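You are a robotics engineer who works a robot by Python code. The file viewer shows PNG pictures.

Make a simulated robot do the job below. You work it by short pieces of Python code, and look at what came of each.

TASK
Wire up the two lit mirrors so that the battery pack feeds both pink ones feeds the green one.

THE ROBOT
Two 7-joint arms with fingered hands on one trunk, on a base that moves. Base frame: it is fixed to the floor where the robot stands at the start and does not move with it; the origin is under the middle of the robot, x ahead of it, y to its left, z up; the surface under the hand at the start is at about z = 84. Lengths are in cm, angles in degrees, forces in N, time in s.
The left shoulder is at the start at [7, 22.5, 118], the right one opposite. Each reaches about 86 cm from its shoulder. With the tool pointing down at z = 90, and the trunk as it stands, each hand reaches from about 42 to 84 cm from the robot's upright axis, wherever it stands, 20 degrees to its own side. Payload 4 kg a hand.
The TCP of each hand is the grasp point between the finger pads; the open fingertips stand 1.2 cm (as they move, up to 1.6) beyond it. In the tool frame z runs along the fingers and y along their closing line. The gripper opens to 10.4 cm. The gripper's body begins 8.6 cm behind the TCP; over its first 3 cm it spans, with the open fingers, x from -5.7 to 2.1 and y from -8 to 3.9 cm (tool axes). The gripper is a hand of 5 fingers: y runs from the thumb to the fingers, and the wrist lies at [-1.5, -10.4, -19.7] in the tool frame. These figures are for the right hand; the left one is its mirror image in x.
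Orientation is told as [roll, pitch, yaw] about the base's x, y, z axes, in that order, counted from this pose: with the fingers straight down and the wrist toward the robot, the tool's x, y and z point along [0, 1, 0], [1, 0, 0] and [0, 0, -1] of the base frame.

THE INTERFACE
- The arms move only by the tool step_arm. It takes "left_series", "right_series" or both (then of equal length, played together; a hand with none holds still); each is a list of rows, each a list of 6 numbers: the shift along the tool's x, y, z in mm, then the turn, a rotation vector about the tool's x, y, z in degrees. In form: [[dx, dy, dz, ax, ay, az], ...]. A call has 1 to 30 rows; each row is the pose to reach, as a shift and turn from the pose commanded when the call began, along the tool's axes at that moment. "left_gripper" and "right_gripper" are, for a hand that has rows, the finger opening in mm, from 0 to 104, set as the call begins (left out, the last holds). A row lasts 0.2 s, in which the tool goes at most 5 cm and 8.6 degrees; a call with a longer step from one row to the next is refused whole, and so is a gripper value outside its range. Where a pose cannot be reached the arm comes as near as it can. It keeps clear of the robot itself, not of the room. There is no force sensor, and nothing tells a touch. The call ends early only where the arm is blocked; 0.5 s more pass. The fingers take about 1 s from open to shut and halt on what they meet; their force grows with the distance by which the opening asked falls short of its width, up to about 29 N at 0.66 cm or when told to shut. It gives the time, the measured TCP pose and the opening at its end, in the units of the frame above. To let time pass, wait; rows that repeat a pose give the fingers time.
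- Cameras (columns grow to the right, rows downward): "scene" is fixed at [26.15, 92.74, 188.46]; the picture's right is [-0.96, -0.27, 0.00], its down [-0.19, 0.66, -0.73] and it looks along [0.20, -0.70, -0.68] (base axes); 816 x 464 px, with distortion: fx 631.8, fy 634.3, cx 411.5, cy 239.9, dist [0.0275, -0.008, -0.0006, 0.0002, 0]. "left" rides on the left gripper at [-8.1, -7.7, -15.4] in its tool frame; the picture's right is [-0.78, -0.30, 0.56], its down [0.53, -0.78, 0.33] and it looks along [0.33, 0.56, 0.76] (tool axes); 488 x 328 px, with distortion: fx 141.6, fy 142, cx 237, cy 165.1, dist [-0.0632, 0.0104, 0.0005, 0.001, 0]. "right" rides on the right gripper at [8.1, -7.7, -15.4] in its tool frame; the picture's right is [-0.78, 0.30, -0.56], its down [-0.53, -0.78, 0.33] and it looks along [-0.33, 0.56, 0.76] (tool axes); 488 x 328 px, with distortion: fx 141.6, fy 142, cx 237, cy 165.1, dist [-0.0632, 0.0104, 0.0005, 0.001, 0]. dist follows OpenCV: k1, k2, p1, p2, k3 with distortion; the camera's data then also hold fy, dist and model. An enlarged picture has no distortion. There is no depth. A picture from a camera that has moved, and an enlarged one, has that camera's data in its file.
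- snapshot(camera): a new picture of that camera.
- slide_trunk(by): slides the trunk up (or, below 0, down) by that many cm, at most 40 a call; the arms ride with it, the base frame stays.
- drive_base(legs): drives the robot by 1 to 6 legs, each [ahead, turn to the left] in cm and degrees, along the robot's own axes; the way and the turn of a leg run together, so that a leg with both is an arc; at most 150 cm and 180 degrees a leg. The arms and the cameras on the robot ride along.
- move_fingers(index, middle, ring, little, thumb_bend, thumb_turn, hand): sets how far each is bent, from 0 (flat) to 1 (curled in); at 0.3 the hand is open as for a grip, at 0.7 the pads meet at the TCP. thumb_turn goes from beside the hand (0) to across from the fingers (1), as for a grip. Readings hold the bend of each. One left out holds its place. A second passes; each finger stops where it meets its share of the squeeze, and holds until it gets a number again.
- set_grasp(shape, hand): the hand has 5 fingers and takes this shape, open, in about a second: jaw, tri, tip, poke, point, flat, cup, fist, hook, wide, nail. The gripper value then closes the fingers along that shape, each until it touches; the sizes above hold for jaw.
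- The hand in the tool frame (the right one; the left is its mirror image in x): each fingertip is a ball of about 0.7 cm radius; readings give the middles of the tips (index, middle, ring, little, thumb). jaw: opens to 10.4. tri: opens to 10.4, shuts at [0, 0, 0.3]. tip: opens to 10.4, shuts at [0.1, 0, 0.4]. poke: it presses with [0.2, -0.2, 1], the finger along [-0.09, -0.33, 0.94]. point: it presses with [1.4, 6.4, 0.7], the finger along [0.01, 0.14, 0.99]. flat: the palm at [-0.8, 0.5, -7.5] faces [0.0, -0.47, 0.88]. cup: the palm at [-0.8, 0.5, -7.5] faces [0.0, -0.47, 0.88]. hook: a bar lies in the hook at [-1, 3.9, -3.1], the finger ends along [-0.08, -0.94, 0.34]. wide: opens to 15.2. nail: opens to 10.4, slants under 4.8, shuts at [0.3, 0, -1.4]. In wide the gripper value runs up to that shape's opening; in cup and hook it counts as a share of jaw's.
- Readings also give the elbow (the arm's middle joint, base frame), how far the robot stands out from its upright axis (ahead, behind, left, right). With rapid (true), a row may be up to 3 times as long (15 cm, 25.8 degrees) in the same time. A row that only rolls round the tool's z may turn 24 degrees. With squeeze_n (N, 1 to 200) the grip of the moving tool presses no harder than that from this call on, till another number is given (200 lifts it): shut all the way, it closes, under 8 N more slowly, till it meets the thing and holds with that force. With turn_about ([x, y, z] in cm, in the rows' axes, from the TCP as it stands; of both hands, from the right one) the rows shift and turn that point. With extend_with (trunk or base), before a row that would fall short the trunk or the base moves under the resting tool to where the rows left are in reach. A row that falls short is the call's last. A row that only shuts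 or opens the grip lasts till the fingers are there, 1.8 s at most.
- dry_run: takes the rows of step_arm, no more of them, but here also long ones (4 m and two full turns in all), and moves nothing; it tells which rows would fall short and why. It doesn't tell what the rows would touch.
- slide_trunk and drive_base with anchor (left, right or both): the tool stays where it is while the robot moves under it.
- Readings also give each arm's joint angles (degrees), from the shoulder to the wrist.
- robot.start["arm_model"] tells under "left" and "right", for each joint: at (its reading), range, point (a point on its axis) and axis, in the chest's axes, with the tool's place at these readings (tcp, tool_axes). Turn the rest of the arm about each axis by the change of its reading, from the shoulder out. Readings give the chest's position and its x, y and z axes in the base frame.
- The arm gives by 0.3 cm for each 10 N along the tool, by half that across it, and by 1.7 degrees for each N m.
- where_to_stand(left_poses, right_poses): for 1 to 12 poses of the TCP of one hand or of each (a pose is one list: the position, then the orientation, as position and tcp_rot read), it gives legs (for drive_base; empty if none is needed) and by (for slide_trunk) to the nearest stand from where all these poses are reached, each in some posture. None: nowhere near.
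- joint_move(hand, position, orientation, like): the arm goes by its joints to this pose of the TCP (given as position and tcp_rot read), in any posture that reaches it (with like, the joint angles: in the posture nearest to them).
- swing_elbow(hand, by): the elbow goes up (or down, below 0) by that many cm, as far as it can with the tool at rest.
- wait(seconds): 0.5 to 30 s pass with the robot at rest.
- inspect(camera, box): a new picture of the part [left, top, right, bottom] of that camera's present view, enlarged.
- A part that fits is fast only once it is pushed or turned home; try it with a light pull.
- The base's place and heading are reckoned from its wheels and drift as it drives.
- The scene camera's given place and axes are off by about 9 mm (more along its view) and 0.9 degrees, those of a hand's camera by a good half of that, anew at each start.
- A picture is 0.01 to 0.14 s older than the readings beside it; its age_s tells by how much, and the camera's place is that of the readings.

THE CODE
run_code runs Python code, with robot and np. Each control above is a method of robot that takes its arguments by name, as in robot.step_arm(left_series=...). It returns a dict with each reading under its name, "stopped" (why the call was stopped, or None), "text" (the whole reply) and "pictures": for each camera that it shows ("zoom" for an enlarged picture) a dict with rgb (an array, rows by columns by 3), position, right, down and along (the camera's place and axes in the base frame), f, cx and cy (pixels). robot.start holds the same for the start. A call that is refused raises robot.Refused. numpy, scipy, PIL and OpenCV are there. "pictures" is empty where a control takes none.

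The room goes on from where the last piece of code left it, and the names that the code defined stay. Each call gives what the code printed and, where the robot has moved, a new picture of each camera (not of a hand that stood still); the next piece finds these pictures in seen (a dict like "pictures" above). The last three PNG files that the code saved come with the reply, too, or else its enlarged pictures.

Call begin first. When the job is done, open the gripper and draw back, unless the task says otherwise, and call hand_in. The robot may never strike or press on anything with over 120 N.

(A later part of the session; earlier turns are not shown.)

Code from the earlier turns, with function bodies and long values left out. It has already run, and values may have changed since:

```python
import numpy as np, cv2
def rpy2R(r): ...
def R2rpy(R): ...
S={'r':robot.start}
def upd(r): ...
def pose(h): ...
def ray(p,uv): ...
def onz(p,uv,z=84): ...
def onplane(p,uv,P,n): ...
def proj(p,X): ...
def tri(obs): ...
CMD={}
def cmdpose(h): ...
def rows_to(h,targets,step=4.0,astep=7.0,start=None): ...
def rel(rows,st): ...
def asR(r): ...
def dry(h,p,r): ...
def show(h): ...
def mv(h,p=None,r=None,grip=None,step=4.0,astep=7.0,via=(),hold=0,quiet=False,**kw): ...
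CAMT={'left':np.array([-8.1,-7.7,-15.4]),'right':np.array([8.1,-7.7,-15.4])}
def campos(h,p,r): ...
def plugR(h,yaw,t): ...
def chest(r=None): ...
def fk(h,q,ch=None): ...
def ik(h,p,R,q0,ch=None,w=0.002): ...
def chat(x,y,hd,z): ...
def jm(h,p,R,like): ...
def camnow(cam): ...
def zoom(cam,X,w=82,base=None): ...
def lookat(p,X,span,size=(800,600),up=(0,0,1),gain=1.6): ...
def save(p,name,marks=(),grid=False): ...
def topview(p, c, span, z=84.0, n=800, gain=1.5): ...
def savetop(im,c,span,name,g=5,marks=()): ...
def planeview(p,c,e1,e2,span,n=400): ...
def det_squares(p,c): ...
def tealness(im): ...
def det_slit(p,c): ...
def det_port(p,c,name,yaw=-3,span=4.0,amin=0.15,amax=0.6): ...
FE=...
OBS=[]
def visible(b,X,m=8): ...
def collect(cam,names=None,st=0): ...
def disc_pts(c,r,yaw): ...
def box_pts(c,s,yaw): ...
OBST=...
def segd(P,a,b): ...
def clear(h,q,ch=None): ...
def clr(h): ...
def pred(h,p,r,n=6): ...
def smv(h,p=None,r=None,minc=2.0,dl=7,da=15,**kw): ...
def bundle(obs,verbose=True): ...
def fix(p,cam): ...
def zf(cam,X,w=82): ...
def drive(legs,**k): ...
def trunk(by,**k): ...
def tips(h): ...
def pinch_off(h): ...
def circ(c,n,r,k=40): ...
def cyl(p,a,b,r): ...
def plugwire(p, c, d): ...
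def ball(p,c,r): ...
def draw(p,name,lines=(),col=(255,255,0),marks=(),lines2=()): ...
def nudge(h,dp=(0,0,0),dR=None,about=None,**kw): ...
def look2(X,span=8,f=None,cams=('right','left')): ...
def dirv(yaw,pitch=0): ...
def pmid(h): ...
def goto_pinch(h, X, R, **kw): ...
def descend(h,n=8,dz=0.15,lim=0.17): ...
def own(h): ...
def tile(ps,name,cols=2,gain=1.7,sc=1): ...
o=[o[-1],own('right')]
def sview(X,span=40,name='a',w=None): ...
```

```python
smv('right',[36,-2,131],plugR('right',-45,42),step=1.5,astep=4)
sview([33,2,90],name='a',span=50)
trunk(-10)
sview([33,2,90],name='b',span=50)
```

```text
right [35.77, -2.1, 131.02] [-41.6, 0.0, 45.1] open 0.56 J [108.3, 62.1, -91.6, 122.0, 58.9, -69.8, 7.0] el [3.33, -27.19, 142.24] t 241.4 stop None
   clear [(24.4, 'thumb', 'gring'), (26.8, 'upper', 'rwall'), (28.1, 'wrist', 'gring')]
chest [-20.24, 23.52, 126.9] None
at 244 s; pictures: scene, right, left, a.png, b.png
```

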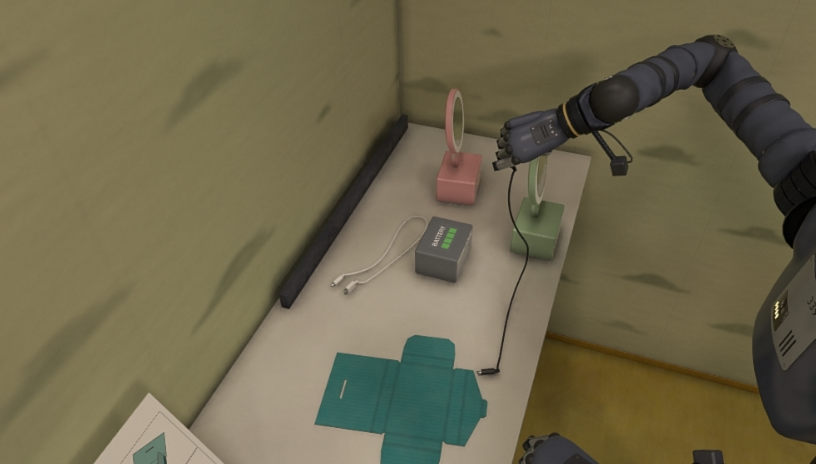

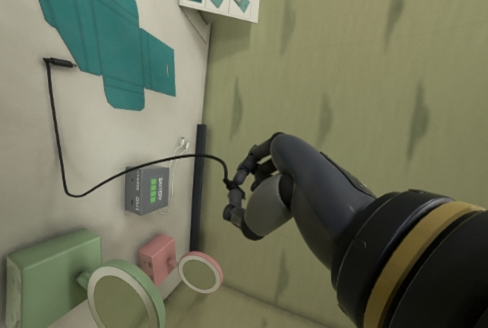

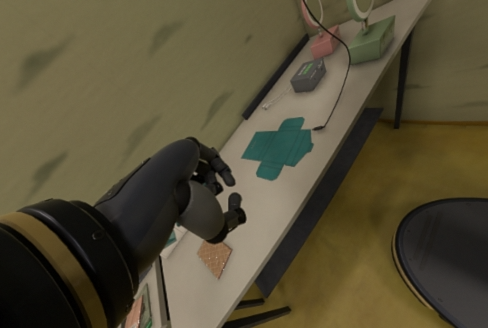

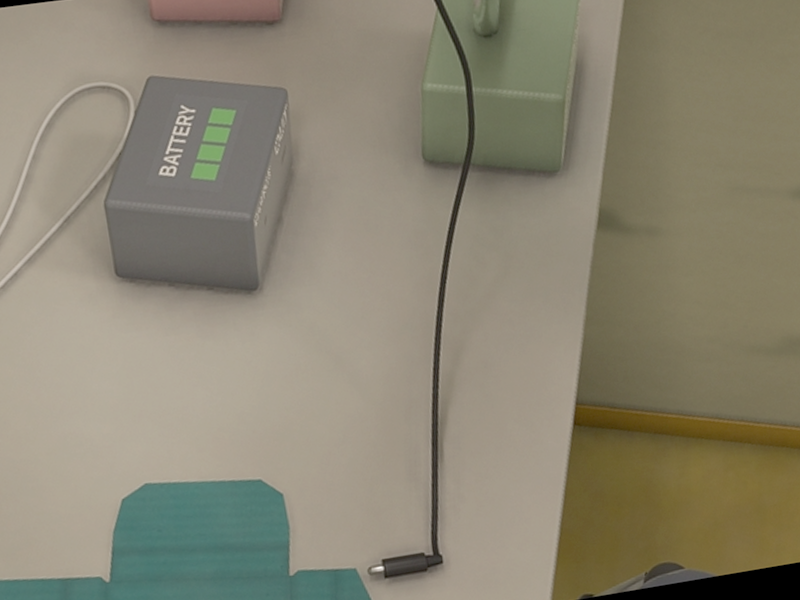

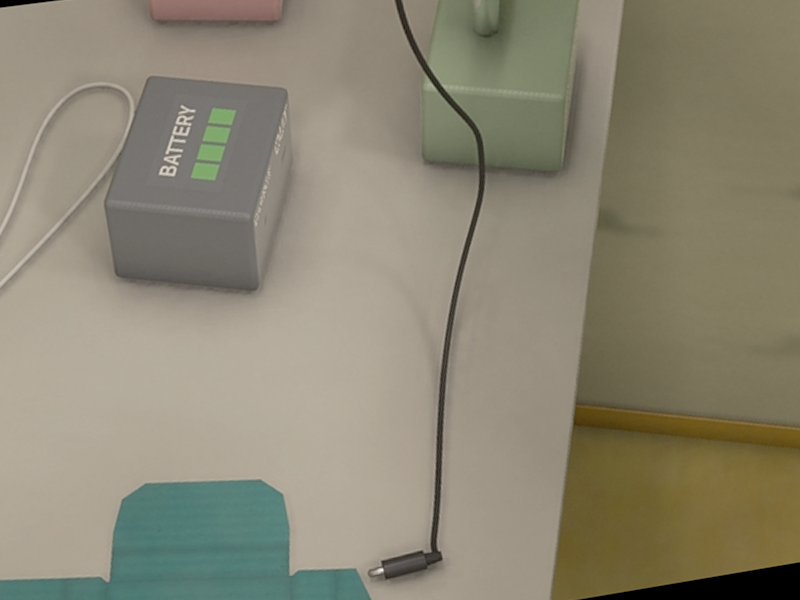

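```python
drive([[-13,0]],anchor='right')
smv('right',[29,-7,107],plugR('right',-25,42),step=1.5,astep=4,minc=3)
sview([28,-3,90],name='a',span=55)
```

```text
base [-33.06, 23.72, 0.3] None [-33.04, 23.31, 126.51]
left [8.09, 51.6, 111.92] [0.1, -14.8, -35.2] open 0.91 J [47.3, 101.3, -47.5, 136.2, 92.5, -32.8, 3.7] el [-29.34, 78.65, 130.93] t 247.7 stop None
right [35.96, -2.15, 120.98] [-42.2, -0.2, 45.0] open 0.56 J [104.7, 47.5, -93.3, 92.8, 60.6, -59.0, -4.5] el [-2.78, -21.76, 132.65] t 247.7 stop None
right [29.05, -7.08, 106.89] [-42.1, 0.2, 65.1] open 0.56 J [93.1, 68.2, -100.6, 106.0, 66.0, -31.7, -27.8] el [-11.43, -28.65, 127.01] t 251.4 stop None
   clear [(5.1, 'thumb', 'gring'), (7.7, 'wrist', 'gring'), (10.6, 'knuck', 'gring')]
at 251 s; pictures: scene, right, left, a.png
```

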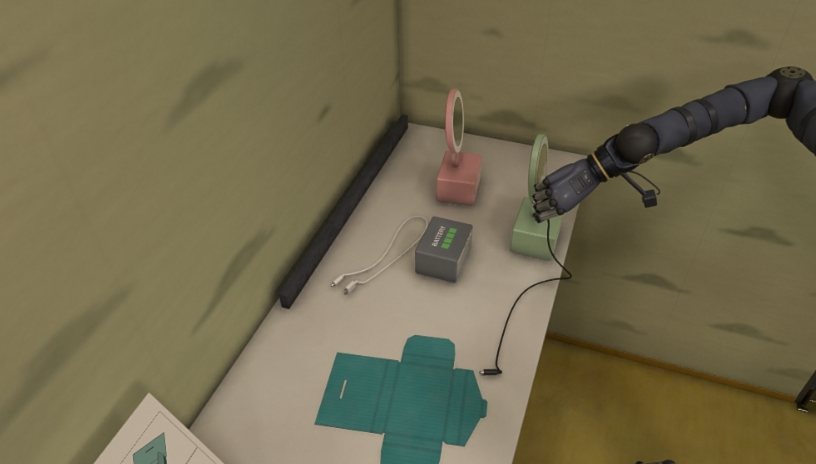

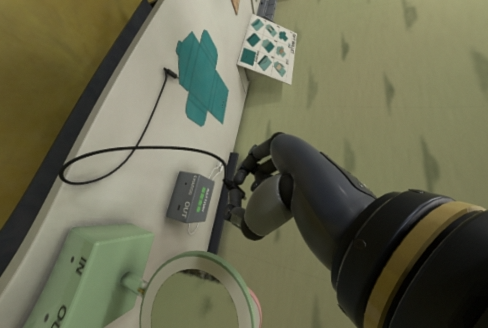

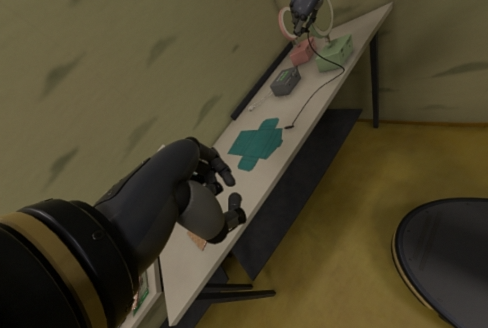

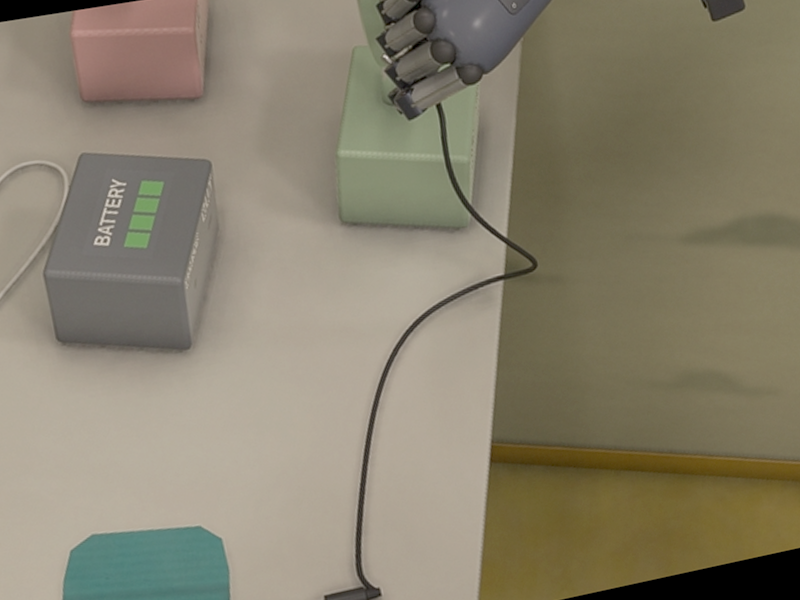

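```python
smv('right',[20,-12,100],plugR('right',-10,42),step=1.5,astep=4,minc=3)
smv('right',[16,-19,92],plugR('right',-2,42),step=1.5,astep=4,minc=3)
sview([25,-3,88],name='a',span=55)
o.append(own('right')); tile([o[3],o[-1]],'b')
```

```text
right [19.83, -11.95, 99.94] [-42.2, 0.1, 79.9] open 0.56 J [83.7, 85.0, -103.3, 110.3, 108.4, -20.7, -87.6] el [-20.73, -31.74, 125.54] t 254.2 stop None
   clear [(9.7, 'knuck', 'gring'), (10.5, 'thumb', 'gring'), (11.1, 'wrist', 'gring')]
right [15.83, -18.98, 92.14] [-42.1, 0.1, 88.2] open 0.56 J [68.2, 86.9, -101.6, 95.5, 158.2, -29.4, -150.3] el [-22.32, -31.96, 124.78] t 256.8 stop None
   clear [(8.3, 'thumb', 'gbase'), (10.0, 'knuck', 'gbase'), (11.3, 'wrist', 'gbase')]
at 257 s; pictures: scene, right, a.png, b.png
```

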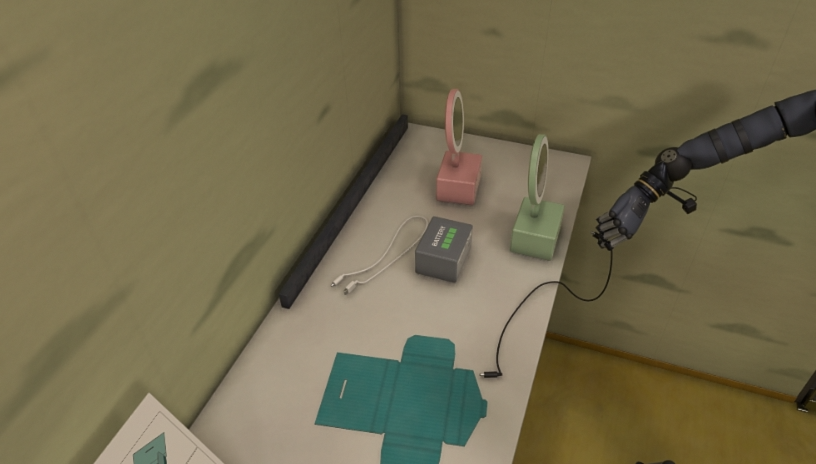

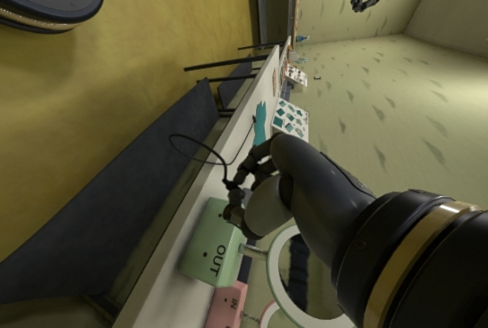

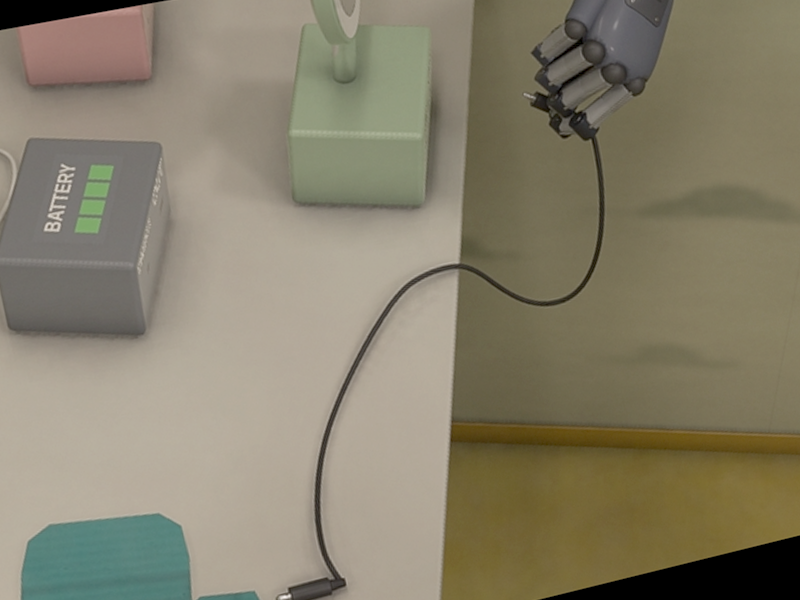

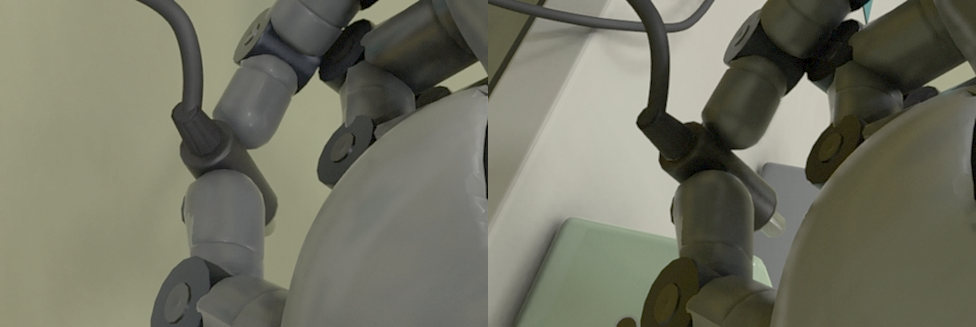

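```python
x=upd(robot.swing_elbow(hand='right',by=-14)); CMD['right']=None; show('right'); print(clr('right'))
def cam_pose(h,c,R): return np.array(c,float)-asR(R)@CAMT[h]
Rl=plugR('left',-15,52); pl=cam_pose('left',[15,5,93],Rl); print(pl)
print(dry('left',pl+[-5,8,8],Rl)); print(pred('left',pl,Rl,10))
```

```text
right [15.84, -18.92, 92.11] [-41.8, 0.0, 88.1] open 0.44 J [-13.6, 61.6, 7.8, 95.8, 107.3, -52.2, -118.7] el [-27.63, -28.18, 110.58] t 260.3 stop None
[(8.5, 'thumb', 'gbase'), (10.3, 'knuck', 'gbase'), (11.6, 'wrist', 'gbase')]
[29.55 -6.87 89.9 ]
every row is in reach
left fingertips at the last pose, as now bent (base frame): [[23.0, 0.3, 98.5], [21.6, 2.3, 101.5], [22.0, 2.5, 103.3], [22.2, 2.6, 104.7], [23.5, 2.7, 98.6]]
((5.9, 'knuck', 'gring'), array([ 62., -23., -90.,  31.,  74., -13., -73.]), np.float64(0.85), array([ -0.14,  31.45, 112.63]))
at 260 s; pictures: scene
```

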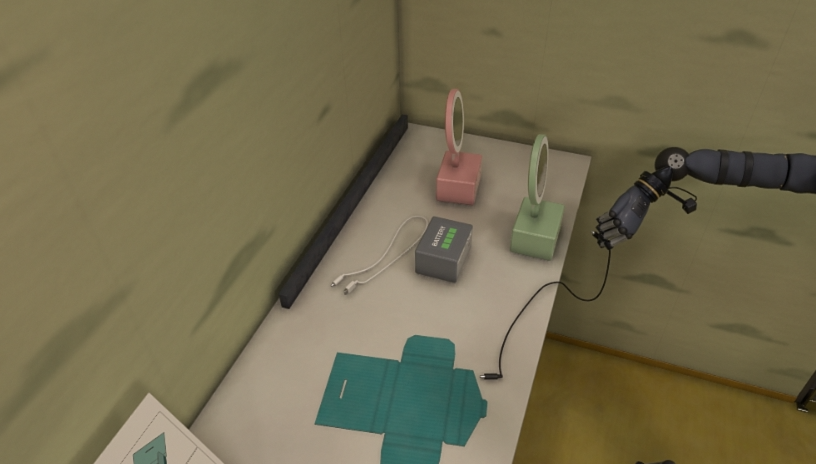

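```python
Rl=plugR('left',-20,50); pl=cam_pose('left',[13,8,94],Rl)
mv('left',pl+[-6,10,8],Rl,quiet=True); smv('left',pl,Rl)
mid=pmid('right'); print(mid,S['r']['right_opening'])
zl=zf('left',mid+[2,0,1],w=100); v=lookat(zl,mid+[2,0,1],14); draw(v,'a',marks=tips('right'))
o.append(own('right')); tile(o[-2:],'b')
```

```text
left [26.61, -5.16, 90.22] [49.9, 0.0, -110.1] open 0.91 J [64.0, -15.9, -93.3, 44.2, 74.1, -16.3, -68.6] el [1.46, 35.42, 112.82] t 267.1 stop None
   clear [(6.9, 'thumb', 'table'), (7.9, 'cam', 'table'), (8.1, 'knuck', 'table')]
[ 14.58 -18.95  92.87] 0.52
at 267 s; pictures: scene, left, a.png, b.png
```

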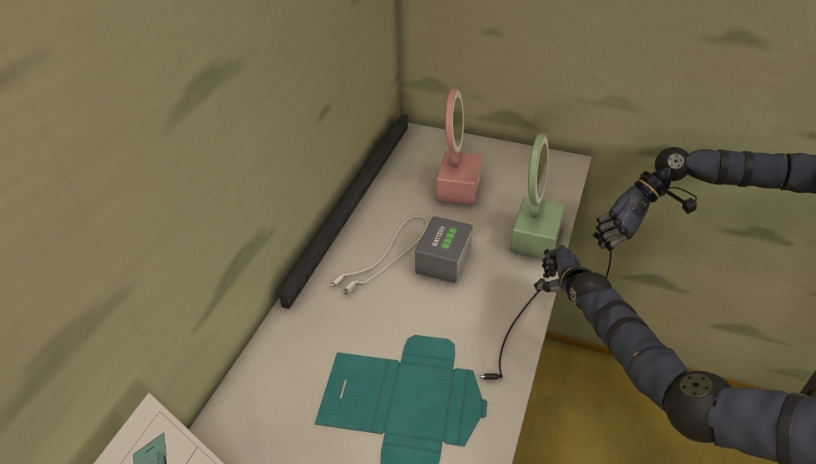

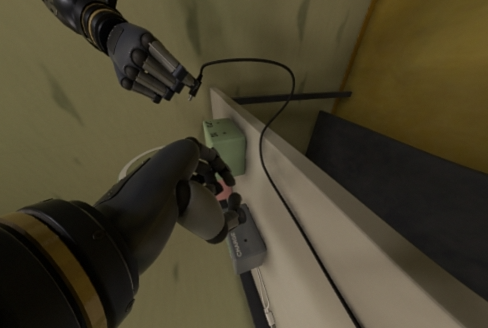

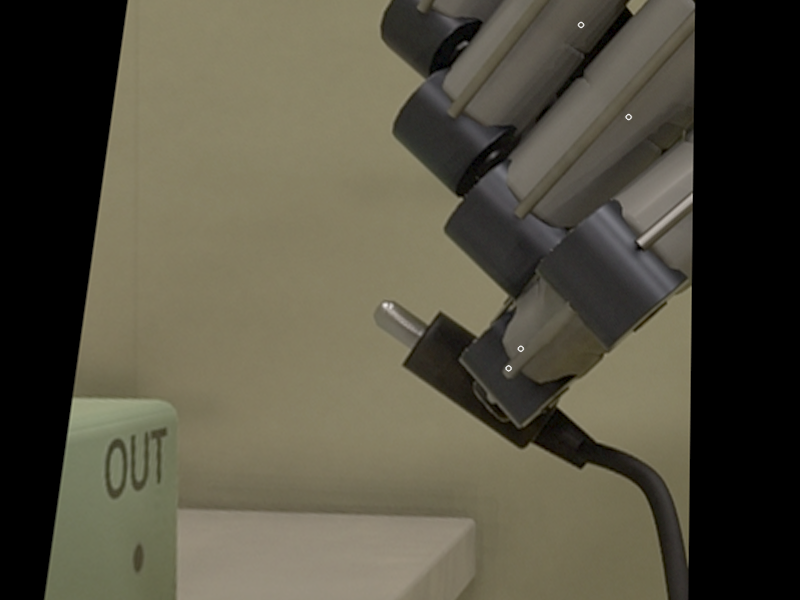

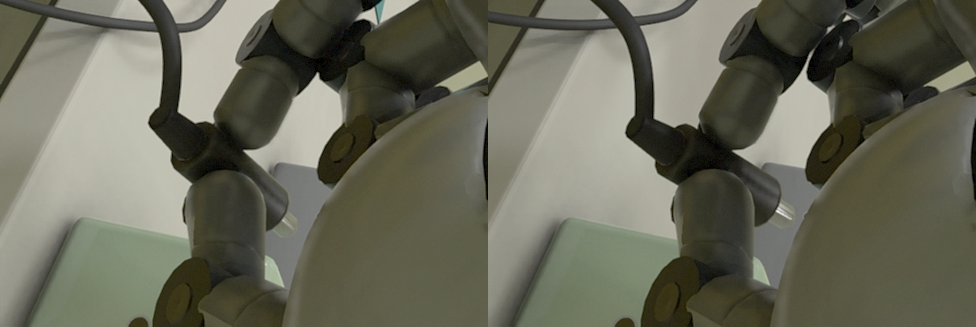

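```python
FE.update(gIN=[22.9,-20.3,88],gOUT=[22.7,-26.8,88],bOUT=[43.7,-13.8,88],bCH=[44.1,-7.4,88],pIN=[45.3,-35.3,88],pOUT=[44.8,-41.8,88],sq=[47.8,-11,91.55])
def collect(cam,names=None,st=0,mind=0.2):
    b=fix(camnow(cam),cam); got=[]
    for n,c in FE.items():
        if names and n not in names: continue
        c=np.array(c,float)
        if not visible(b,c): continue
        D=c-b['position']; dist=np.linalg.norm(D)
        if n not in('sq','slit') and D[0]/dist<mind: continue
        if n in('sq','slit') and -D[2]/dist<0.25: continue
        w=int(np.clip((16 if n=='sq' else 10 if n=='slit' else 5)*b['f']/dist*1.8,b['rgb'].shape[1]/6,260))
        z0=zoom(cam,c,w=w,base=b); z=fix(z0,cam)
        d=det_squares(z,c) if n=='sq' else det_slit(z,c) if n=='slit' else det_port(z,c,n,amin=0.4,amax=1.1) if n=='bOUT' else det_port(z,c,n)
        for k,X in d.items():
            dd=np.stack([z['right'],z['down'],z['along']],1).T@(X-z['position'])
            OBS.append(dict(cam=cam,name=k,pos=np.array(z0['position']),R=np.stack([z0['right'],z0['down'],z0['along']],1),d=dd/np.linalg.norm(dd),st=st,X=X,t=S['r']['clock'])); got.append((k,np.round(X,2).tolist()))
    print(cam,got)
collect('left',st=2); collect('right',st=2)
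Rl=plugR('left',-15,40)
smv('left',cam_pose('left',[6,2,101],Rl),Rl); 
smv('right',[17,-14,96],plugR('right',-15,42),step=2)
collect('left',st=2); collect('right',st=2)
smv('right',[24,-7,92],plugR('right',-10,42),step=2) if False else None
save(camnow('left'),'a')
```

```text
left [('bCH', [44.09, -7.66, 87.96])]
right [('pIN', [45.29, -35.56, 88.33]), ('gIN', [22.86, -21.02, 88.75]), ('gOUT', [22.69, -27.03, 88.68])]
!! stopped None err 2.245628873134466 2.9594619294171536
clock: 269.0
left_position: [21.4, -8.69, 93.5]
left_tcp_rot: [42.7, -0.2, -106.2]
left_opening: 0.91
left_shape: nail
left_bend: [0.74, 0.93, 0.95, 0.96, 0.5, 1.0]
left_fingertips: [[-0.31, 1.16, -1.26], [0.91, -0.43, -4.71], [2.41, -0.69, -5.51], [3.7, -0.86, -6.28], [-0.28, -1.37, -1.45]]
left_joint angles: [67.0, -19.4, -92.6, 51.8, 54.4, -27.9, -38.1]
left_elbow: [1.9, 33.36, 114.61]
left hand out of reach, approached as far as the arm can: row 2 (row 2: the arm would meet the robot's body; short by 2.1 cm and 3.0 degrees)
right_position: [15.89, -18.92, 92.09]
right_tcp_rot: [-41.9, 0.1,
left [21.4, -8.69, 93.5] [42.7, -0.2, -106.2] open 0.91 J [67.0, -19.4, -92.6, 51.8, 54.4, -27.9, -38.1] el [1.9, 33.36, 114.61] t 269.0 stop None
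right [16.47, -14.29, 95.34] [-41.7, 0.7, 75.8] open 0.11 J [-16.9, 67.9, 4.2, 112.0, 85.7, -35.4, -82.6] el [-27.38, -29.66, 114.35] t 270.3 stop None
   clear [(10.1, 'thumb', 'gbase'), (11.7, 'knuck', 'gring'), (13.0, 'knuck', 'gbase')]
left [('bOUT', [43.69, -14.06, 87.96]), ('bCH', [44.09, -7.62, 87.96]), ('gIN', [22.98, -18.82, 88.93])]
right [('pIN', [45.3, -35.36, 88.26]), ('pOUT', [44.83, -41.2, 88.48]), ('gIN', [22.89, -20.48, 88.79]), ('gOUT', [22.71, -26.57, 88.67])]
at 276 s; pictures: scene, right, left, a.png
```

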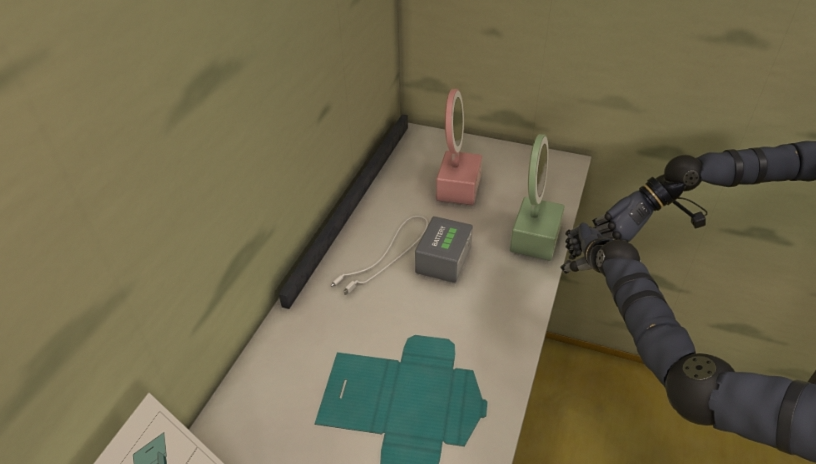

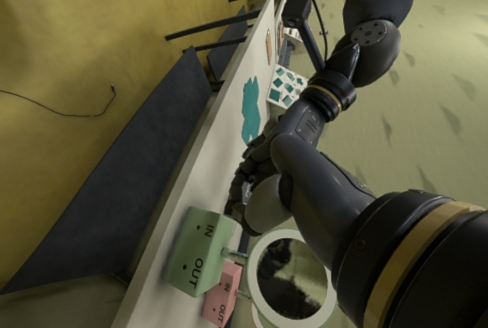

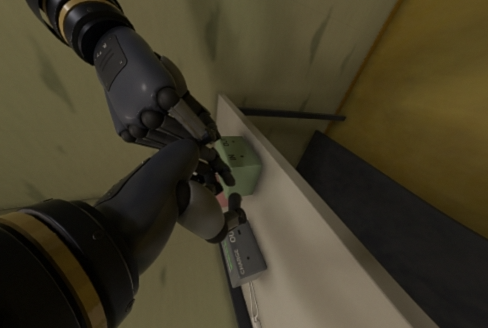

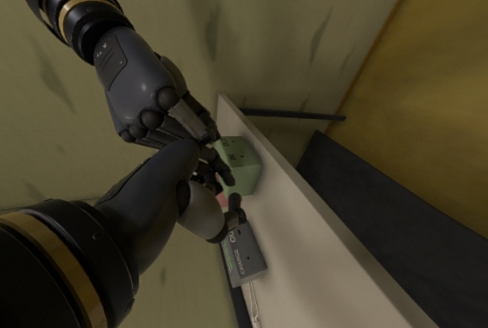

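```python
nudge('left',[0,10,4],step=2)
nudge('right',[-2,-6,2],step=2)
mv('left',[14,25,104],[0,0,-30])
mv('right',[10,-15,102],[0,10,10])
```

```text
left [21.04, 1.27, 97.75] [42.6, -0.4, -106.1] open 1.11 J [70.1, 0.9, -89.1, 80.6, 49.1, -36.1, -30.2] el [4.85, 44.7, 115.46] t 280.1 stop None
right [14.92, -20.32, 98.05] [-42.1, -0.1, 75.2] open 0.01 J [-28.1, 65.2, 23.7, 107.8, 98.2, -44.4, -95.9] el [-30.21, -29.54, 114.37] t 281.5 stop None
left [13.02, 24.29, 103.97] [1.3, -0.3, -29.8] open 1.11 J [57.2, 24.3, -60.7, 122.0, 39.6, -93.2, 46.4] el [-0.02, 58.6, 110.6] t 284.8 stop None
right [10.02, -15.21, 102.26] [-0.1, 9.7, 9.9] open 0.01 J [-26.5, 88.4, 21.1, 121.2, 74.9, -61.0, 24.3] el [-24.27, -32.1, 125.41] t 287.9 stop None
at 288 s; pictures: scene, right, left
```

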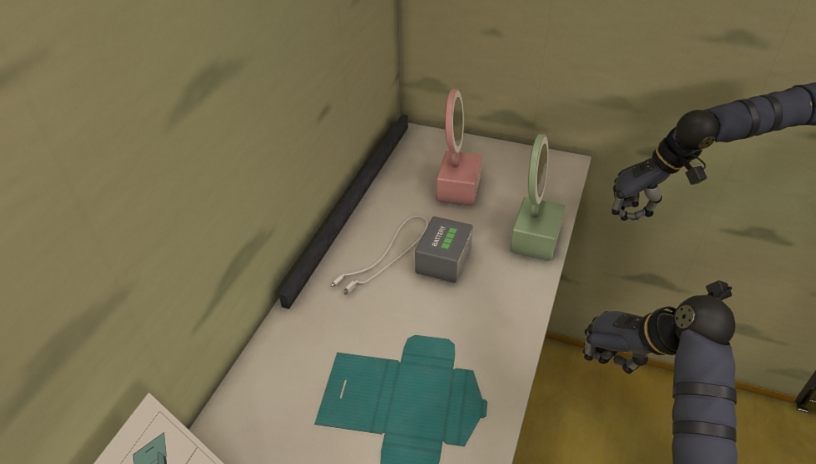

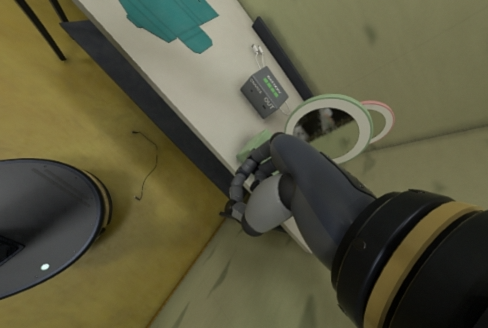

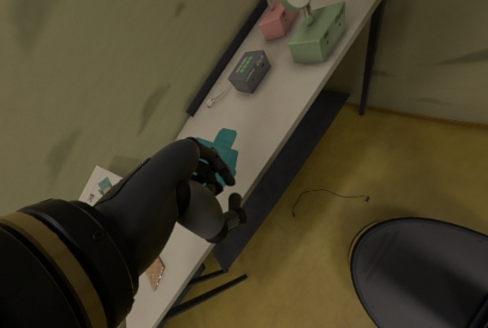

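```python
fr=fix(seen['right'],'right'); fl=fix(seen['left'],'left')
print(tri([(fr,(135,132)),(fl,(294,213))]),tri([(fr,(138,198)),(fl,(367,198))]))
zr=fix(robot.inspect(camera='right',box=[60,100,240,221])['pictures']['zoom'],'right')
zl=fix(robot.inspect(camera='left',box=[250,150,400,251])['pictures']['zoom'],'left')
savetop(topview(zr,(20,0),90,z=0.3),(20,0),90,'a',g=10); savetop(topview(zl,(20,0),90,z=0.3),(20,0),90,'b',g=10)
print('panel corner',tri([(fr,(62,24)),(fl,(226,271))]),tri([(fr,(85,21)),(fl,(212,248))]))
print('leg foot',onz(fl,(363,115),0),onz(fl,(245,277),0),onz(fr,(63,60),0))
print('base rim',[onz(fl,uv,5) for uv in [(350,250),(370,225),(420,218)]])
```

```text
(array([29.16, 31.66,  5.29]), [0.02, 0.02]) (array([-2.41, -1.58,  3.27]), [0.04, 0.04])
panel corner (array([42.39, 92.51, 24.67]), [0.57, 0.57]) (array([48.66, 77.11, 40.89]), [2.75, 2.75])
leg foot [ 23.62 -58.62   0.  ] [35.42 99.38  0.  ] [34.73 97.64  0.  ]
base rim [array([-8.31, 30.96,  5.  ]), array([-9.9 , 12.34,  5.  ]), array([-24.94,  -3.33,   5.  ])]
at 291 s; pictures: a.png, b.png
```

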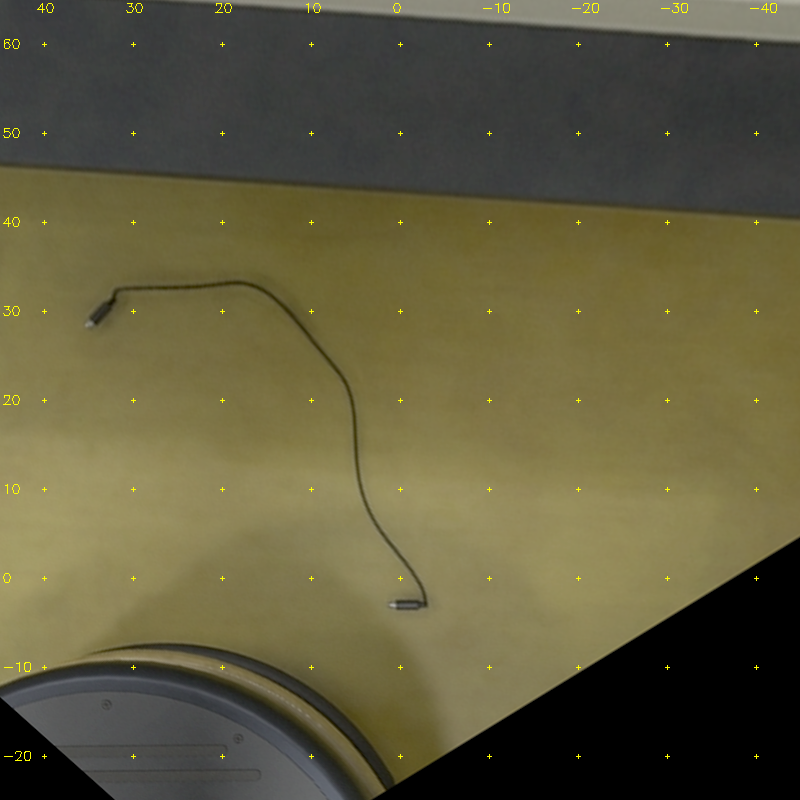

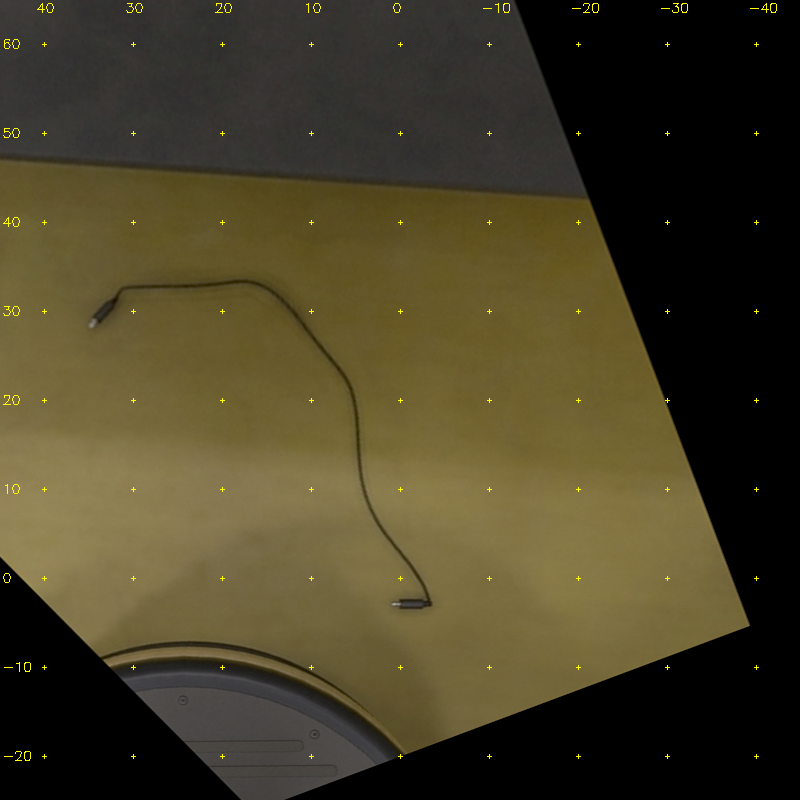

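```python
print(dry('left',[-20,72,108],[0,0,90]))
mv('left',[5,55,108],[0,0,30],quiet=True)
mv('left',[-20,72,108],[0,0,90])
fl=fix(seen['left'],'left') 
fl=fix(camnow('left'),'left')
savetop(topview(fl,(-60,40),240,z=0.0),(-60,40),240,'a',g=20)
```

```text
left hand would fall short: row 3, 4, 5, 6, 7, 8, 9, 10 (row 3: joint 4 at its end (1 is at the shoulder); short by 4.9 cm and 10.0 degrees; the last pose is in reach with the trunk moved by -20.0 cm; with extend_with the robot looks for a place from which the rows are in reach)
left fingertips at the last pose, as now bent (base frame): [[-21.0, 72.4, 109.8], [-22.2, 70.6, 113.1], [-23.8, 70.3, 113.9], [-25.0, 70.2, 114.6], [-20.9, 69.8, 110.0]]
!! stopped None err 14.19465040076719 25.52703374468321
clock: 294.6
left_position: [7.8, 41.16, 106.55]
left_tcp_rot: [1.0, -0.9, 4.5]
left_opening: 1.11
left_shape: nail
left_bend: [0.74, 0.93, 0.95, 0.96, 0.5, 1.0]
left_fingertips: [[-0.23, 1.29, -1.31], [0.91, -0.43, -4.71], [2.41, -0.69, -5.51], [3.7, -0.86, -6.28], [-0.28, -1.37, -1.45]]
left_joint angles: [59.1, 50.7, -58.1, 143.7, 44.2, -106.4, 77.7]
left_elbow: [-6.65, 70.62, 116.03]
left hand out of reach, approached as far as the arm can: row 6 (row 6: joint 4 at its end (1 is at the shoulder); short by 3.2 cm and 6.0 degrees)
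right_position: [10.02, -15.21, 102.26]
right_tcp_rot: [-0.1,
!! stopped None err 41.43591437388586 84.90094254124584
clock: 295.3
left_position: [7.78, 41.29, 106.55]
left_tcp_rot: [1.1, -1.0, 5.1]
left_opening: 1.11
left_shape: nail
left_bend: [0.74, 0.93, 0.95, 0.96, 0.5, 1.0]
left_fingertips: [[-0.23, 1.29, -1.31], [0.91, -0.43, -4.71], [2.41, -0.69, -5.51], [3.7, -0.86, -6.28], [-0.28, -1.37, -1.45]]
left_joint angles: [59.0, 50.9, -58.0, 143.8, 44.1, -106.6, 78.0]
left_elbow: [-7.04, 70.88, 116.41]
left hand out of reach, approached as far as the arm can: row 1 (row 1: joint 4 at its end (1 is at the shoulder); short by 2.9 cm and 6.0 degrees)
right_position: [10.01, -15.19, 102.28]
right_tcp_rot: [-0.1
left [7.78, 41.29, 106.55] [1.1, -1.0, 5.1] open 1.11 J [59.0, 50.9, -58.0, 143.8, 44.1, -106.6, 78.0] el [-7.04, 70.88, 116.41] t 295.3 stop None
at 296 s; pictures: scene, left, a.png
```

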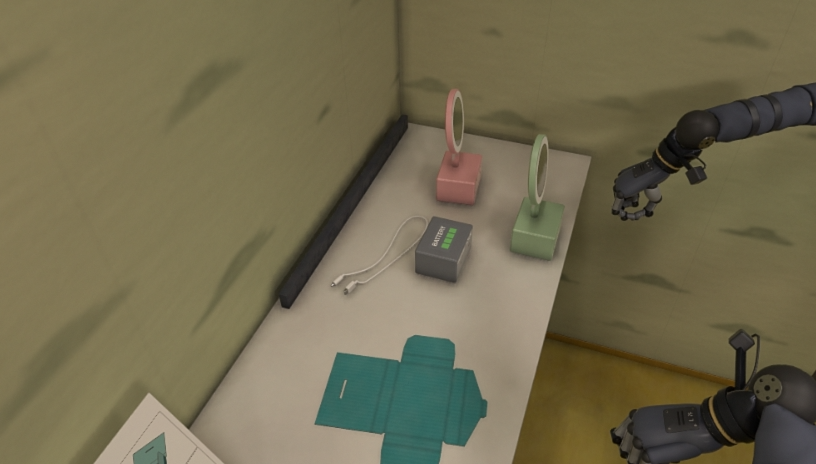

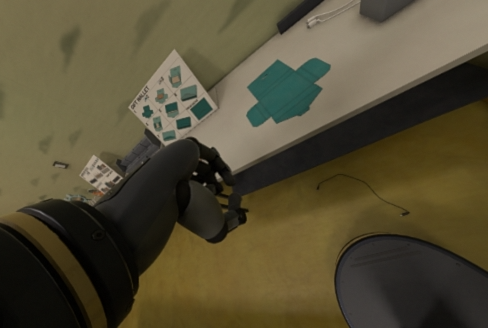

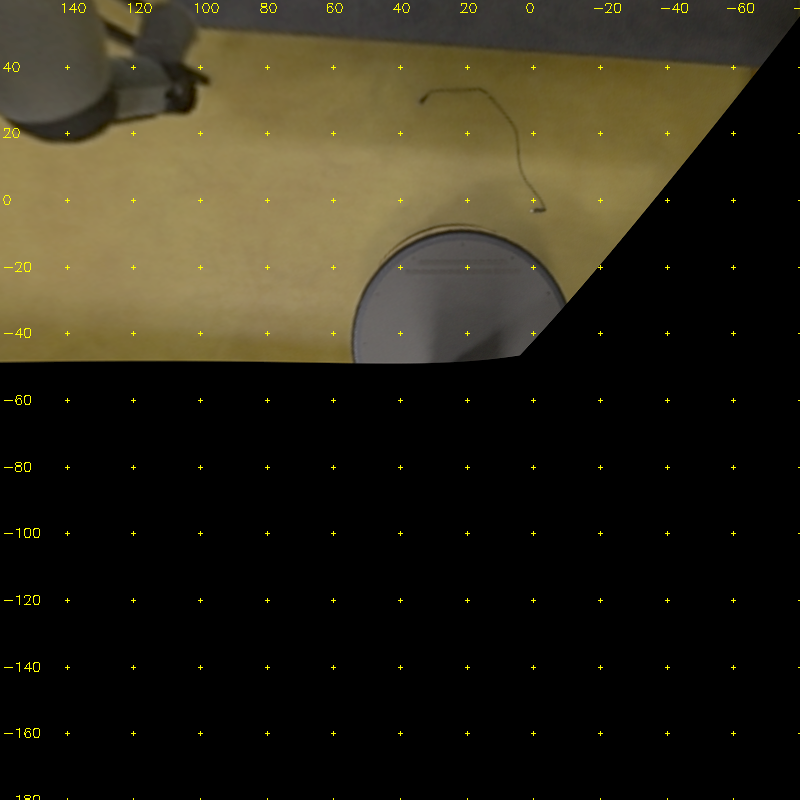

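```python
class Halt(Exception): pass
_mv=mv
def mv(h,*a,soft=False,**k):
    x=_mv(h,*a,**k)
    if CMD[h] is None and not soft: raise Halt('move stopped')
    return x
def caps(h,q,ch=None):
    p,R,pts=fk(h,q,ch); m=1 if h=='right' else -1
    T=lambda v:p+R@np.array([m*v[0],v[1],v[2]])
    return {'upper':(pts[1],pts[3],7),'fore':(pts[3],pts[5],5.5),'wrist':(pts[5],T([-1.5,-3,-10.5]),4.6),'cam':(pts[5],T([8.8,-8.4,-16.3]),2.2),'knuck':(T([1,3,-7]),T([-4.5,3,-7]),2),'thumb':(T([0.5,-4,-8]),T([0,-3.5,-4]),2),
      'pip':(T([0.5,4,-3.2]),T([-4.3,3,-4.5]),1.0),'tips':(T([0.2,2.5,-1.4]),T([0.2,-3.5,-1.4]),0.7)}
SKIP={('tips','table'),('thumb','table'),('pip','table')}
def clear(h,q,ch=None):
    out=[]; oh='left' if h=='right' else 'right'; OC=caps(oh,S['r'][oh+'_joint angles'])
    for k,(a,b,r) in caps(h,q,ch).items():
        for o,P in OBST.items(): out.append((round(segd(P,a,b)-r-(0.8 if 'ring' in o else 0),1),k,o))
        L=a+np.linspace(0,1,12)[:,None]*(b-a)
        dx=np.maximum(21.3+0.075*L[:,1]-L[:,0],0); dz=np.maximum(np.maximum(L[:,2]-84.2,79-L[:,2]),0)
        if (k,'table') not in SKIP: out.append((round(np.hypot(dx,dz).min()-r,1),k,'table'))
        out.append((round(min(v[1]+60.5+0.075*v[0] for v in (a,b))-r,1),k,'rwall'))
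        out.append((round(min(79.5+0.085*v[1]-v[0] for v in (a,b))-r,1),k,'bwall'))
        for k2,(a2,b2,r2) in OC.items(): out.append((round(segd(L,a2,b2)-r-r2,1),k,oh+' '+k2))
    return sorted(out)[:3]
_smv=smv
def smv(*a,**k):
    if not _smv(*a,**k): raise Halt('clearance')
    return True
print(dry('left',[0,62,98],[0,45,0]))
smv('left',[0,62,98],[0,45,0])
fl=fix(camnow('left'),'left')
savetop(topview(fl,(-60,40),240,z=0.0),(-60,40),240,'a',g=20)
```

```text
every row is in reach
left fingertips at the last pose, as now bent (base frame): [[1.8, 62.0, 98.1], [3.0, 63.2, 101.7], [3.4, 64.8, 102.5], [3.8, 66.0, 103.1], [0.1, 62.0, 100.1]]
left [-0.12, 62.19, 98.09] [-0.2, 45.3, -0.4] open 1.11 J [44.3, 80.1, -53.2, 114.5, 84.5, -92.2, 31.7] el [-20.68, 78.2, 122.1] t 302.7 stop None
   clear [(23.2, 'knuck', 'table'), (26.7, 'wrist', 'table'), (31.0, 'upper', 'right upper')]
at 303 s; pictures: scene, left, a.png
```

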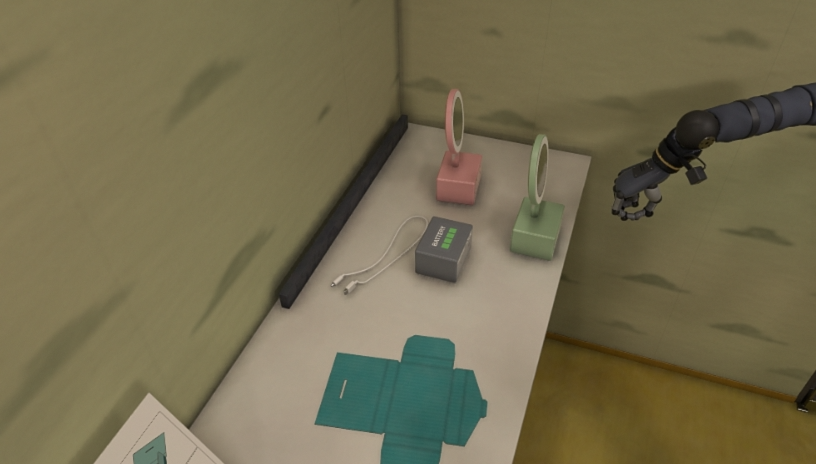

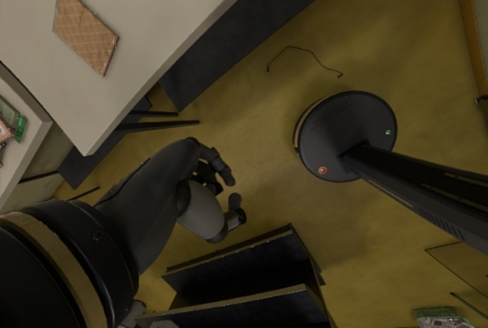

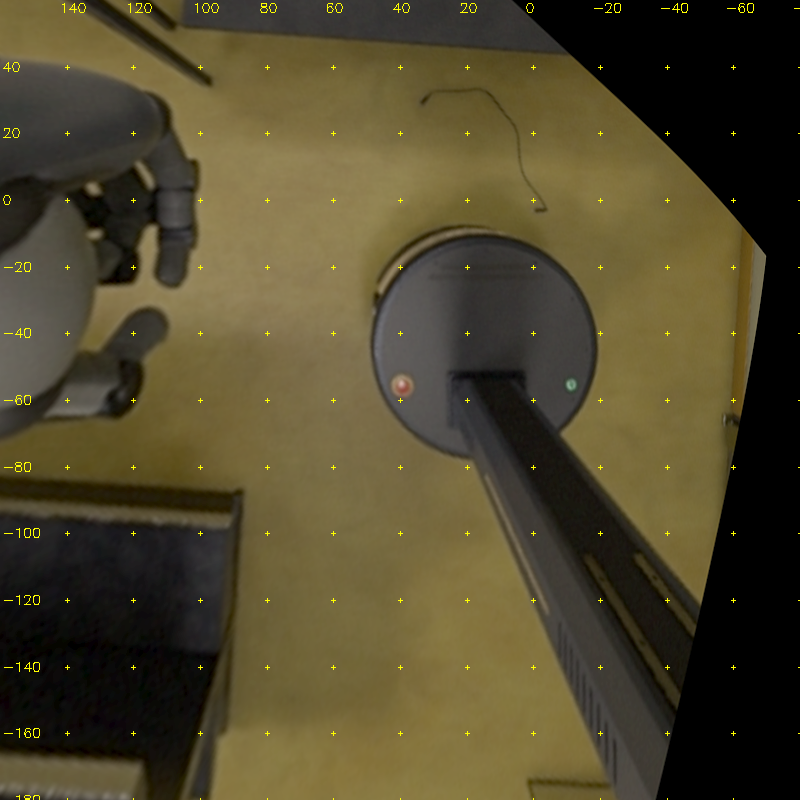

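```python
smv('left',[8,50,104],[0,10,-40])
smv('right',[14,-8,104],[0,0,0])
drive([[-22,0]])
trunk(-36); trunk(-36)
show('left'); show('right')
print(dry('right',[-3,-1.3,-0.6],[0,0,0]))
```

```text
left [7.74, 50.21, 104.22] [0.0, 10.0, -40.2] open 1.11 J [48.6, 75.1, -46.5, 128.5, 80.1, -71.7, 8.8] el [-18.24, 78.17, 121.02] t 309.5 stop None
   clear [(26.8, 'knuck', 'table'), (30.9, 'wrist', 'table'), (31.0, 'upper', 'right upper')]
right [14.09, -8.43, 103.96] [-0.2, -0.2, 0.0] open 0.01 J [-37.8, 107.9, 24.4, 128.4, 55.8, -49.1, 67.0] el [-17.62, -30.06, 134.15] t 311.9 stop None
   clear [(10.8, 'knuck', 'gring'), (11.5, 'pip', 'gring'), (13.5, 'tips', 'gring')]
base [-55.69, 23.18, 0.3] None [-55.58, 23.19, 126.57]
left [-14.52, 50.07, 104.26] [0.1, 10.0, -40.0] open 1.11 J [48.6, 75.1, -46.5, 128.5, 80.1, -71.8, 9.0] el [-40.27, 77.65, 120.92] t 314.2 stop None
right [-8.46, -8.78, 103.89] [-0.1, -0.1, 0.0] open 0.01 J [-37.6, 107.9, 24.3, 128.3, 56.4, -49.1, 66.6] el [-39.98, -30.45, 134.1] t 314.2 stop None
chest [-55.36, 23.21, 90.82] None
chest [-55.37, 23.23, 54.82] None
left [-14.48, 49.95, 32.25] [-0.1, 10.0, -40.1] open 1.11 J [48.6, 75.1, -46.8, 128.6, 79.9, -71.6, 9.1] el [-40.25, 77.18, 49.64] t 324.9 stop None
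right [-8.25, -8.72, 31.88] [-0.1, -0.1, 0.0] open 0.01 J [-37.5, 108.0, 23.9, 128.2, 56.1, -48.8, 66.8] el [-39.94, -30.58, 62.35] t 324.9 stop None
right hand would fall short: row 3, 4, 5 (row 3: joint 1, 2 at its end (1 is at the shoulder); short by 3.3 cm and 0.0 degrees; another posture of the arm reaches the last pose; with extend_with the robot looks for a place from which the rows are in reach)
right fingertips at the last pose, as now bent (base frame): [[-2.9, -0.8, 0.8], [-3.4, -2.1, 5.2], [-3.6, -3.8, 5.9], [-3.7, -5.0, 6.4], [-3.8, -1.0, 0.9]]
at 325 s; pictures: scene, right, left
```

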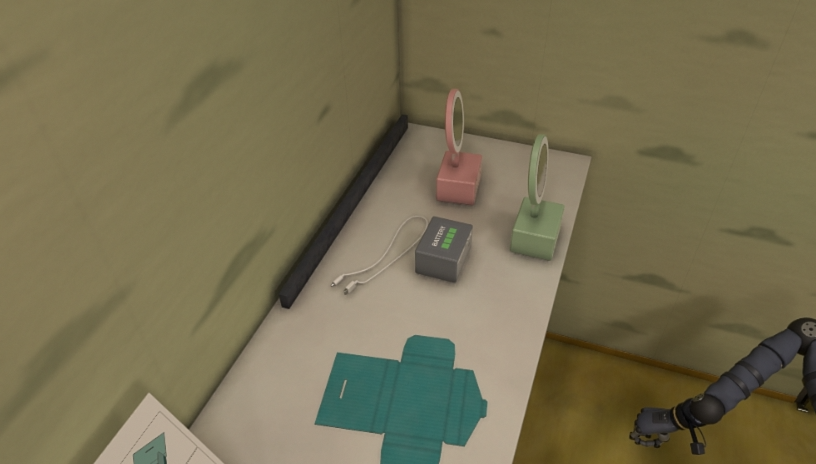

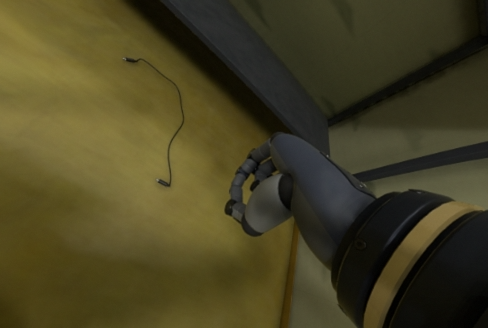

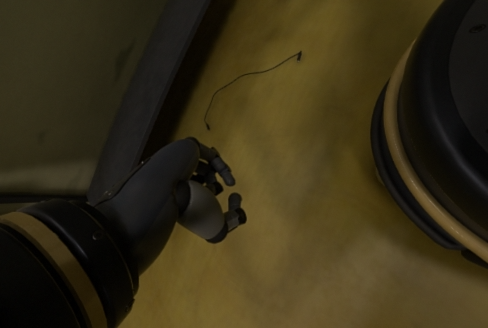

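```python
q0=np.array(S['r']['right_joint angles'])
q1,e,pts=ik('right',np.array([-4,-5,18.]),rpy2R([0,0,0]),[50,50,-50,100,50,-70,40]); print(q1,e,pts[3])
for s in np.linspace(0,1,7):
    p,R,pts=fk('right',q0+(q1-q0)*s); print(p,pts[3],pts[5])
jm('right',[-4,-5,18.],[0,0,0],q1)
x=mv('right',grip=22,hold=3,squeeze_n=200)
print(dry('right',[-3,-1.3,-0.6],[0,0,0]))
```

```text
[ 32.93  60.58 -52.48 113.26  32.46 -61.52  53.46] 0.0006261528316056491 [-37.49 -27.11  40.73]
[-8.34 -8.77 31.94] [-39.92 -30.29  62.42] [-18.79 -10.23  51.67]
[ -8.5  -14.61  30.74] [-43.6  -31.6   59.54] [-19.5  -14.35  50.22]
[ -9.01 -17.71  28.22] [-45.81 -32.18  55.52] [-20.01 -16.75  47.68]
[ -9.01 -17.9   24.92] [-46.26 -31.99  50.99] [-19.77 -17.1   44.52]
[ -8.08 -15.39  21.66] [-44.87 -31.05  46.6 ] [-18.59 -15.33  41.41]
[ -6.29 -10.8   19.2 ] [-41.82 -29.41  43.  ] [-16.65 -11.65  39.01]
[-4. -5. 18.] [-37.49 -27.11  40.73] [-14.45  -6.51  37.72]
right [-3.99, -5.0, 17.96] [-0.3, 0.0, 0.3] open 0.01 J [32.1, 60.2, -51.3, 113.4, 32.3, -62.2, 52.6] el [-37.78, -27.17, 40.26] t 330.2 stop None
right [-3.92, -5.07, 18.0] [-0.2, 0.0, 0.3] open 2.25 J [32.0, 60.3, -51.1, 113.5, 32.4, -62.1, 52.7] el [-37.3, -26.96, 40.26] t 332.1 stop None
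every row is in reach
right fingertips at the last pose, as now bent (base frame): [[-1.2, -1.0, 0.9], [-3.4, -2.0, 4.3], [-3.7, -3.7, 4.9], [-3.9, -4.8, 5.6], [-4.9, -1.0, 1.0]]
at 332 s; pictures: scene, right
```

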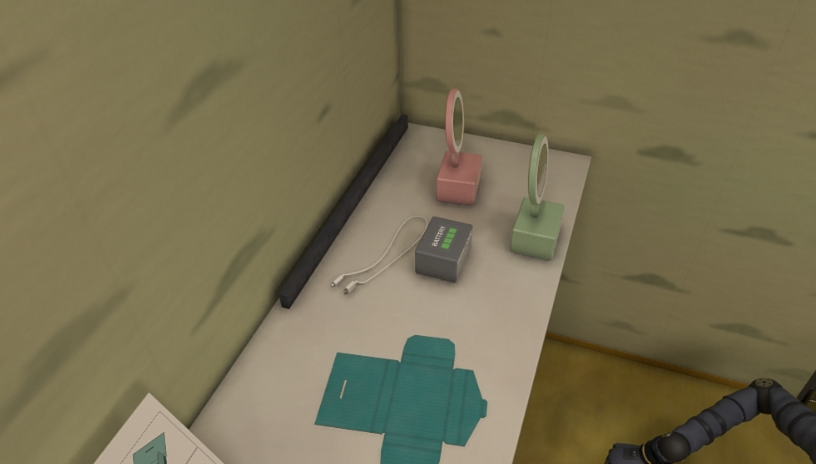

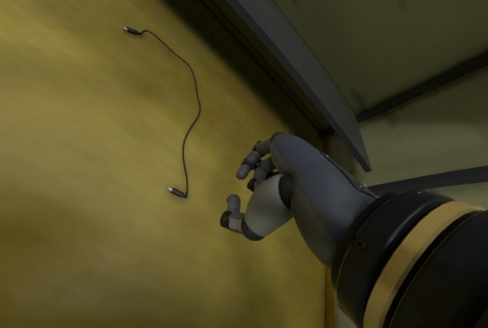

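```python
smv('right',[-3,-2,5],[0,0,0],step=3)
smv('left',[-6,32,16],[0,0,-70],step=3)
c=(-3,-1)
zr=zf('right',[*c,0.6]); zl=zf('left',[*c,0.6])
savetop(topview(zr,c,10,z=0.7,gain=2),c,10,'a',g=1); savetop(topview(zl,c,10,z=0.7,gain=2),c,10,'b',g=1)
```

```text
right [-2.97, -2.01, 4.98] [0.4, 0.1, -0.3] open 2.25 J [26.0, 46.7, -56.4, 95.1, 17.9, -50.6, 56.1] el [-36.63, -22.24, 33.59] t 334.4 stop None
   clear [(28.6, 'upper', 'rwall'), (30.1, 'fore', 'rwall'), (31.0, 'upper', 'left upper')]
left [-5.97, 32.03, 15.98] [0.2, 0.0, -69.8] open 1.11 J [43.6, 38.3, -60.5, 98.8, 69.2, -57.5, -23.7] el [-29.19, 65.0, 35.86] t 338.7 stop None
   clear [(18.6, 'knuck', 'right cam'), (19.1, 'pip', 'right cam'), (21.0, 'tips', 'right cam')]
at 339 s; pictures: scene, right, left, a.png, b.png
```

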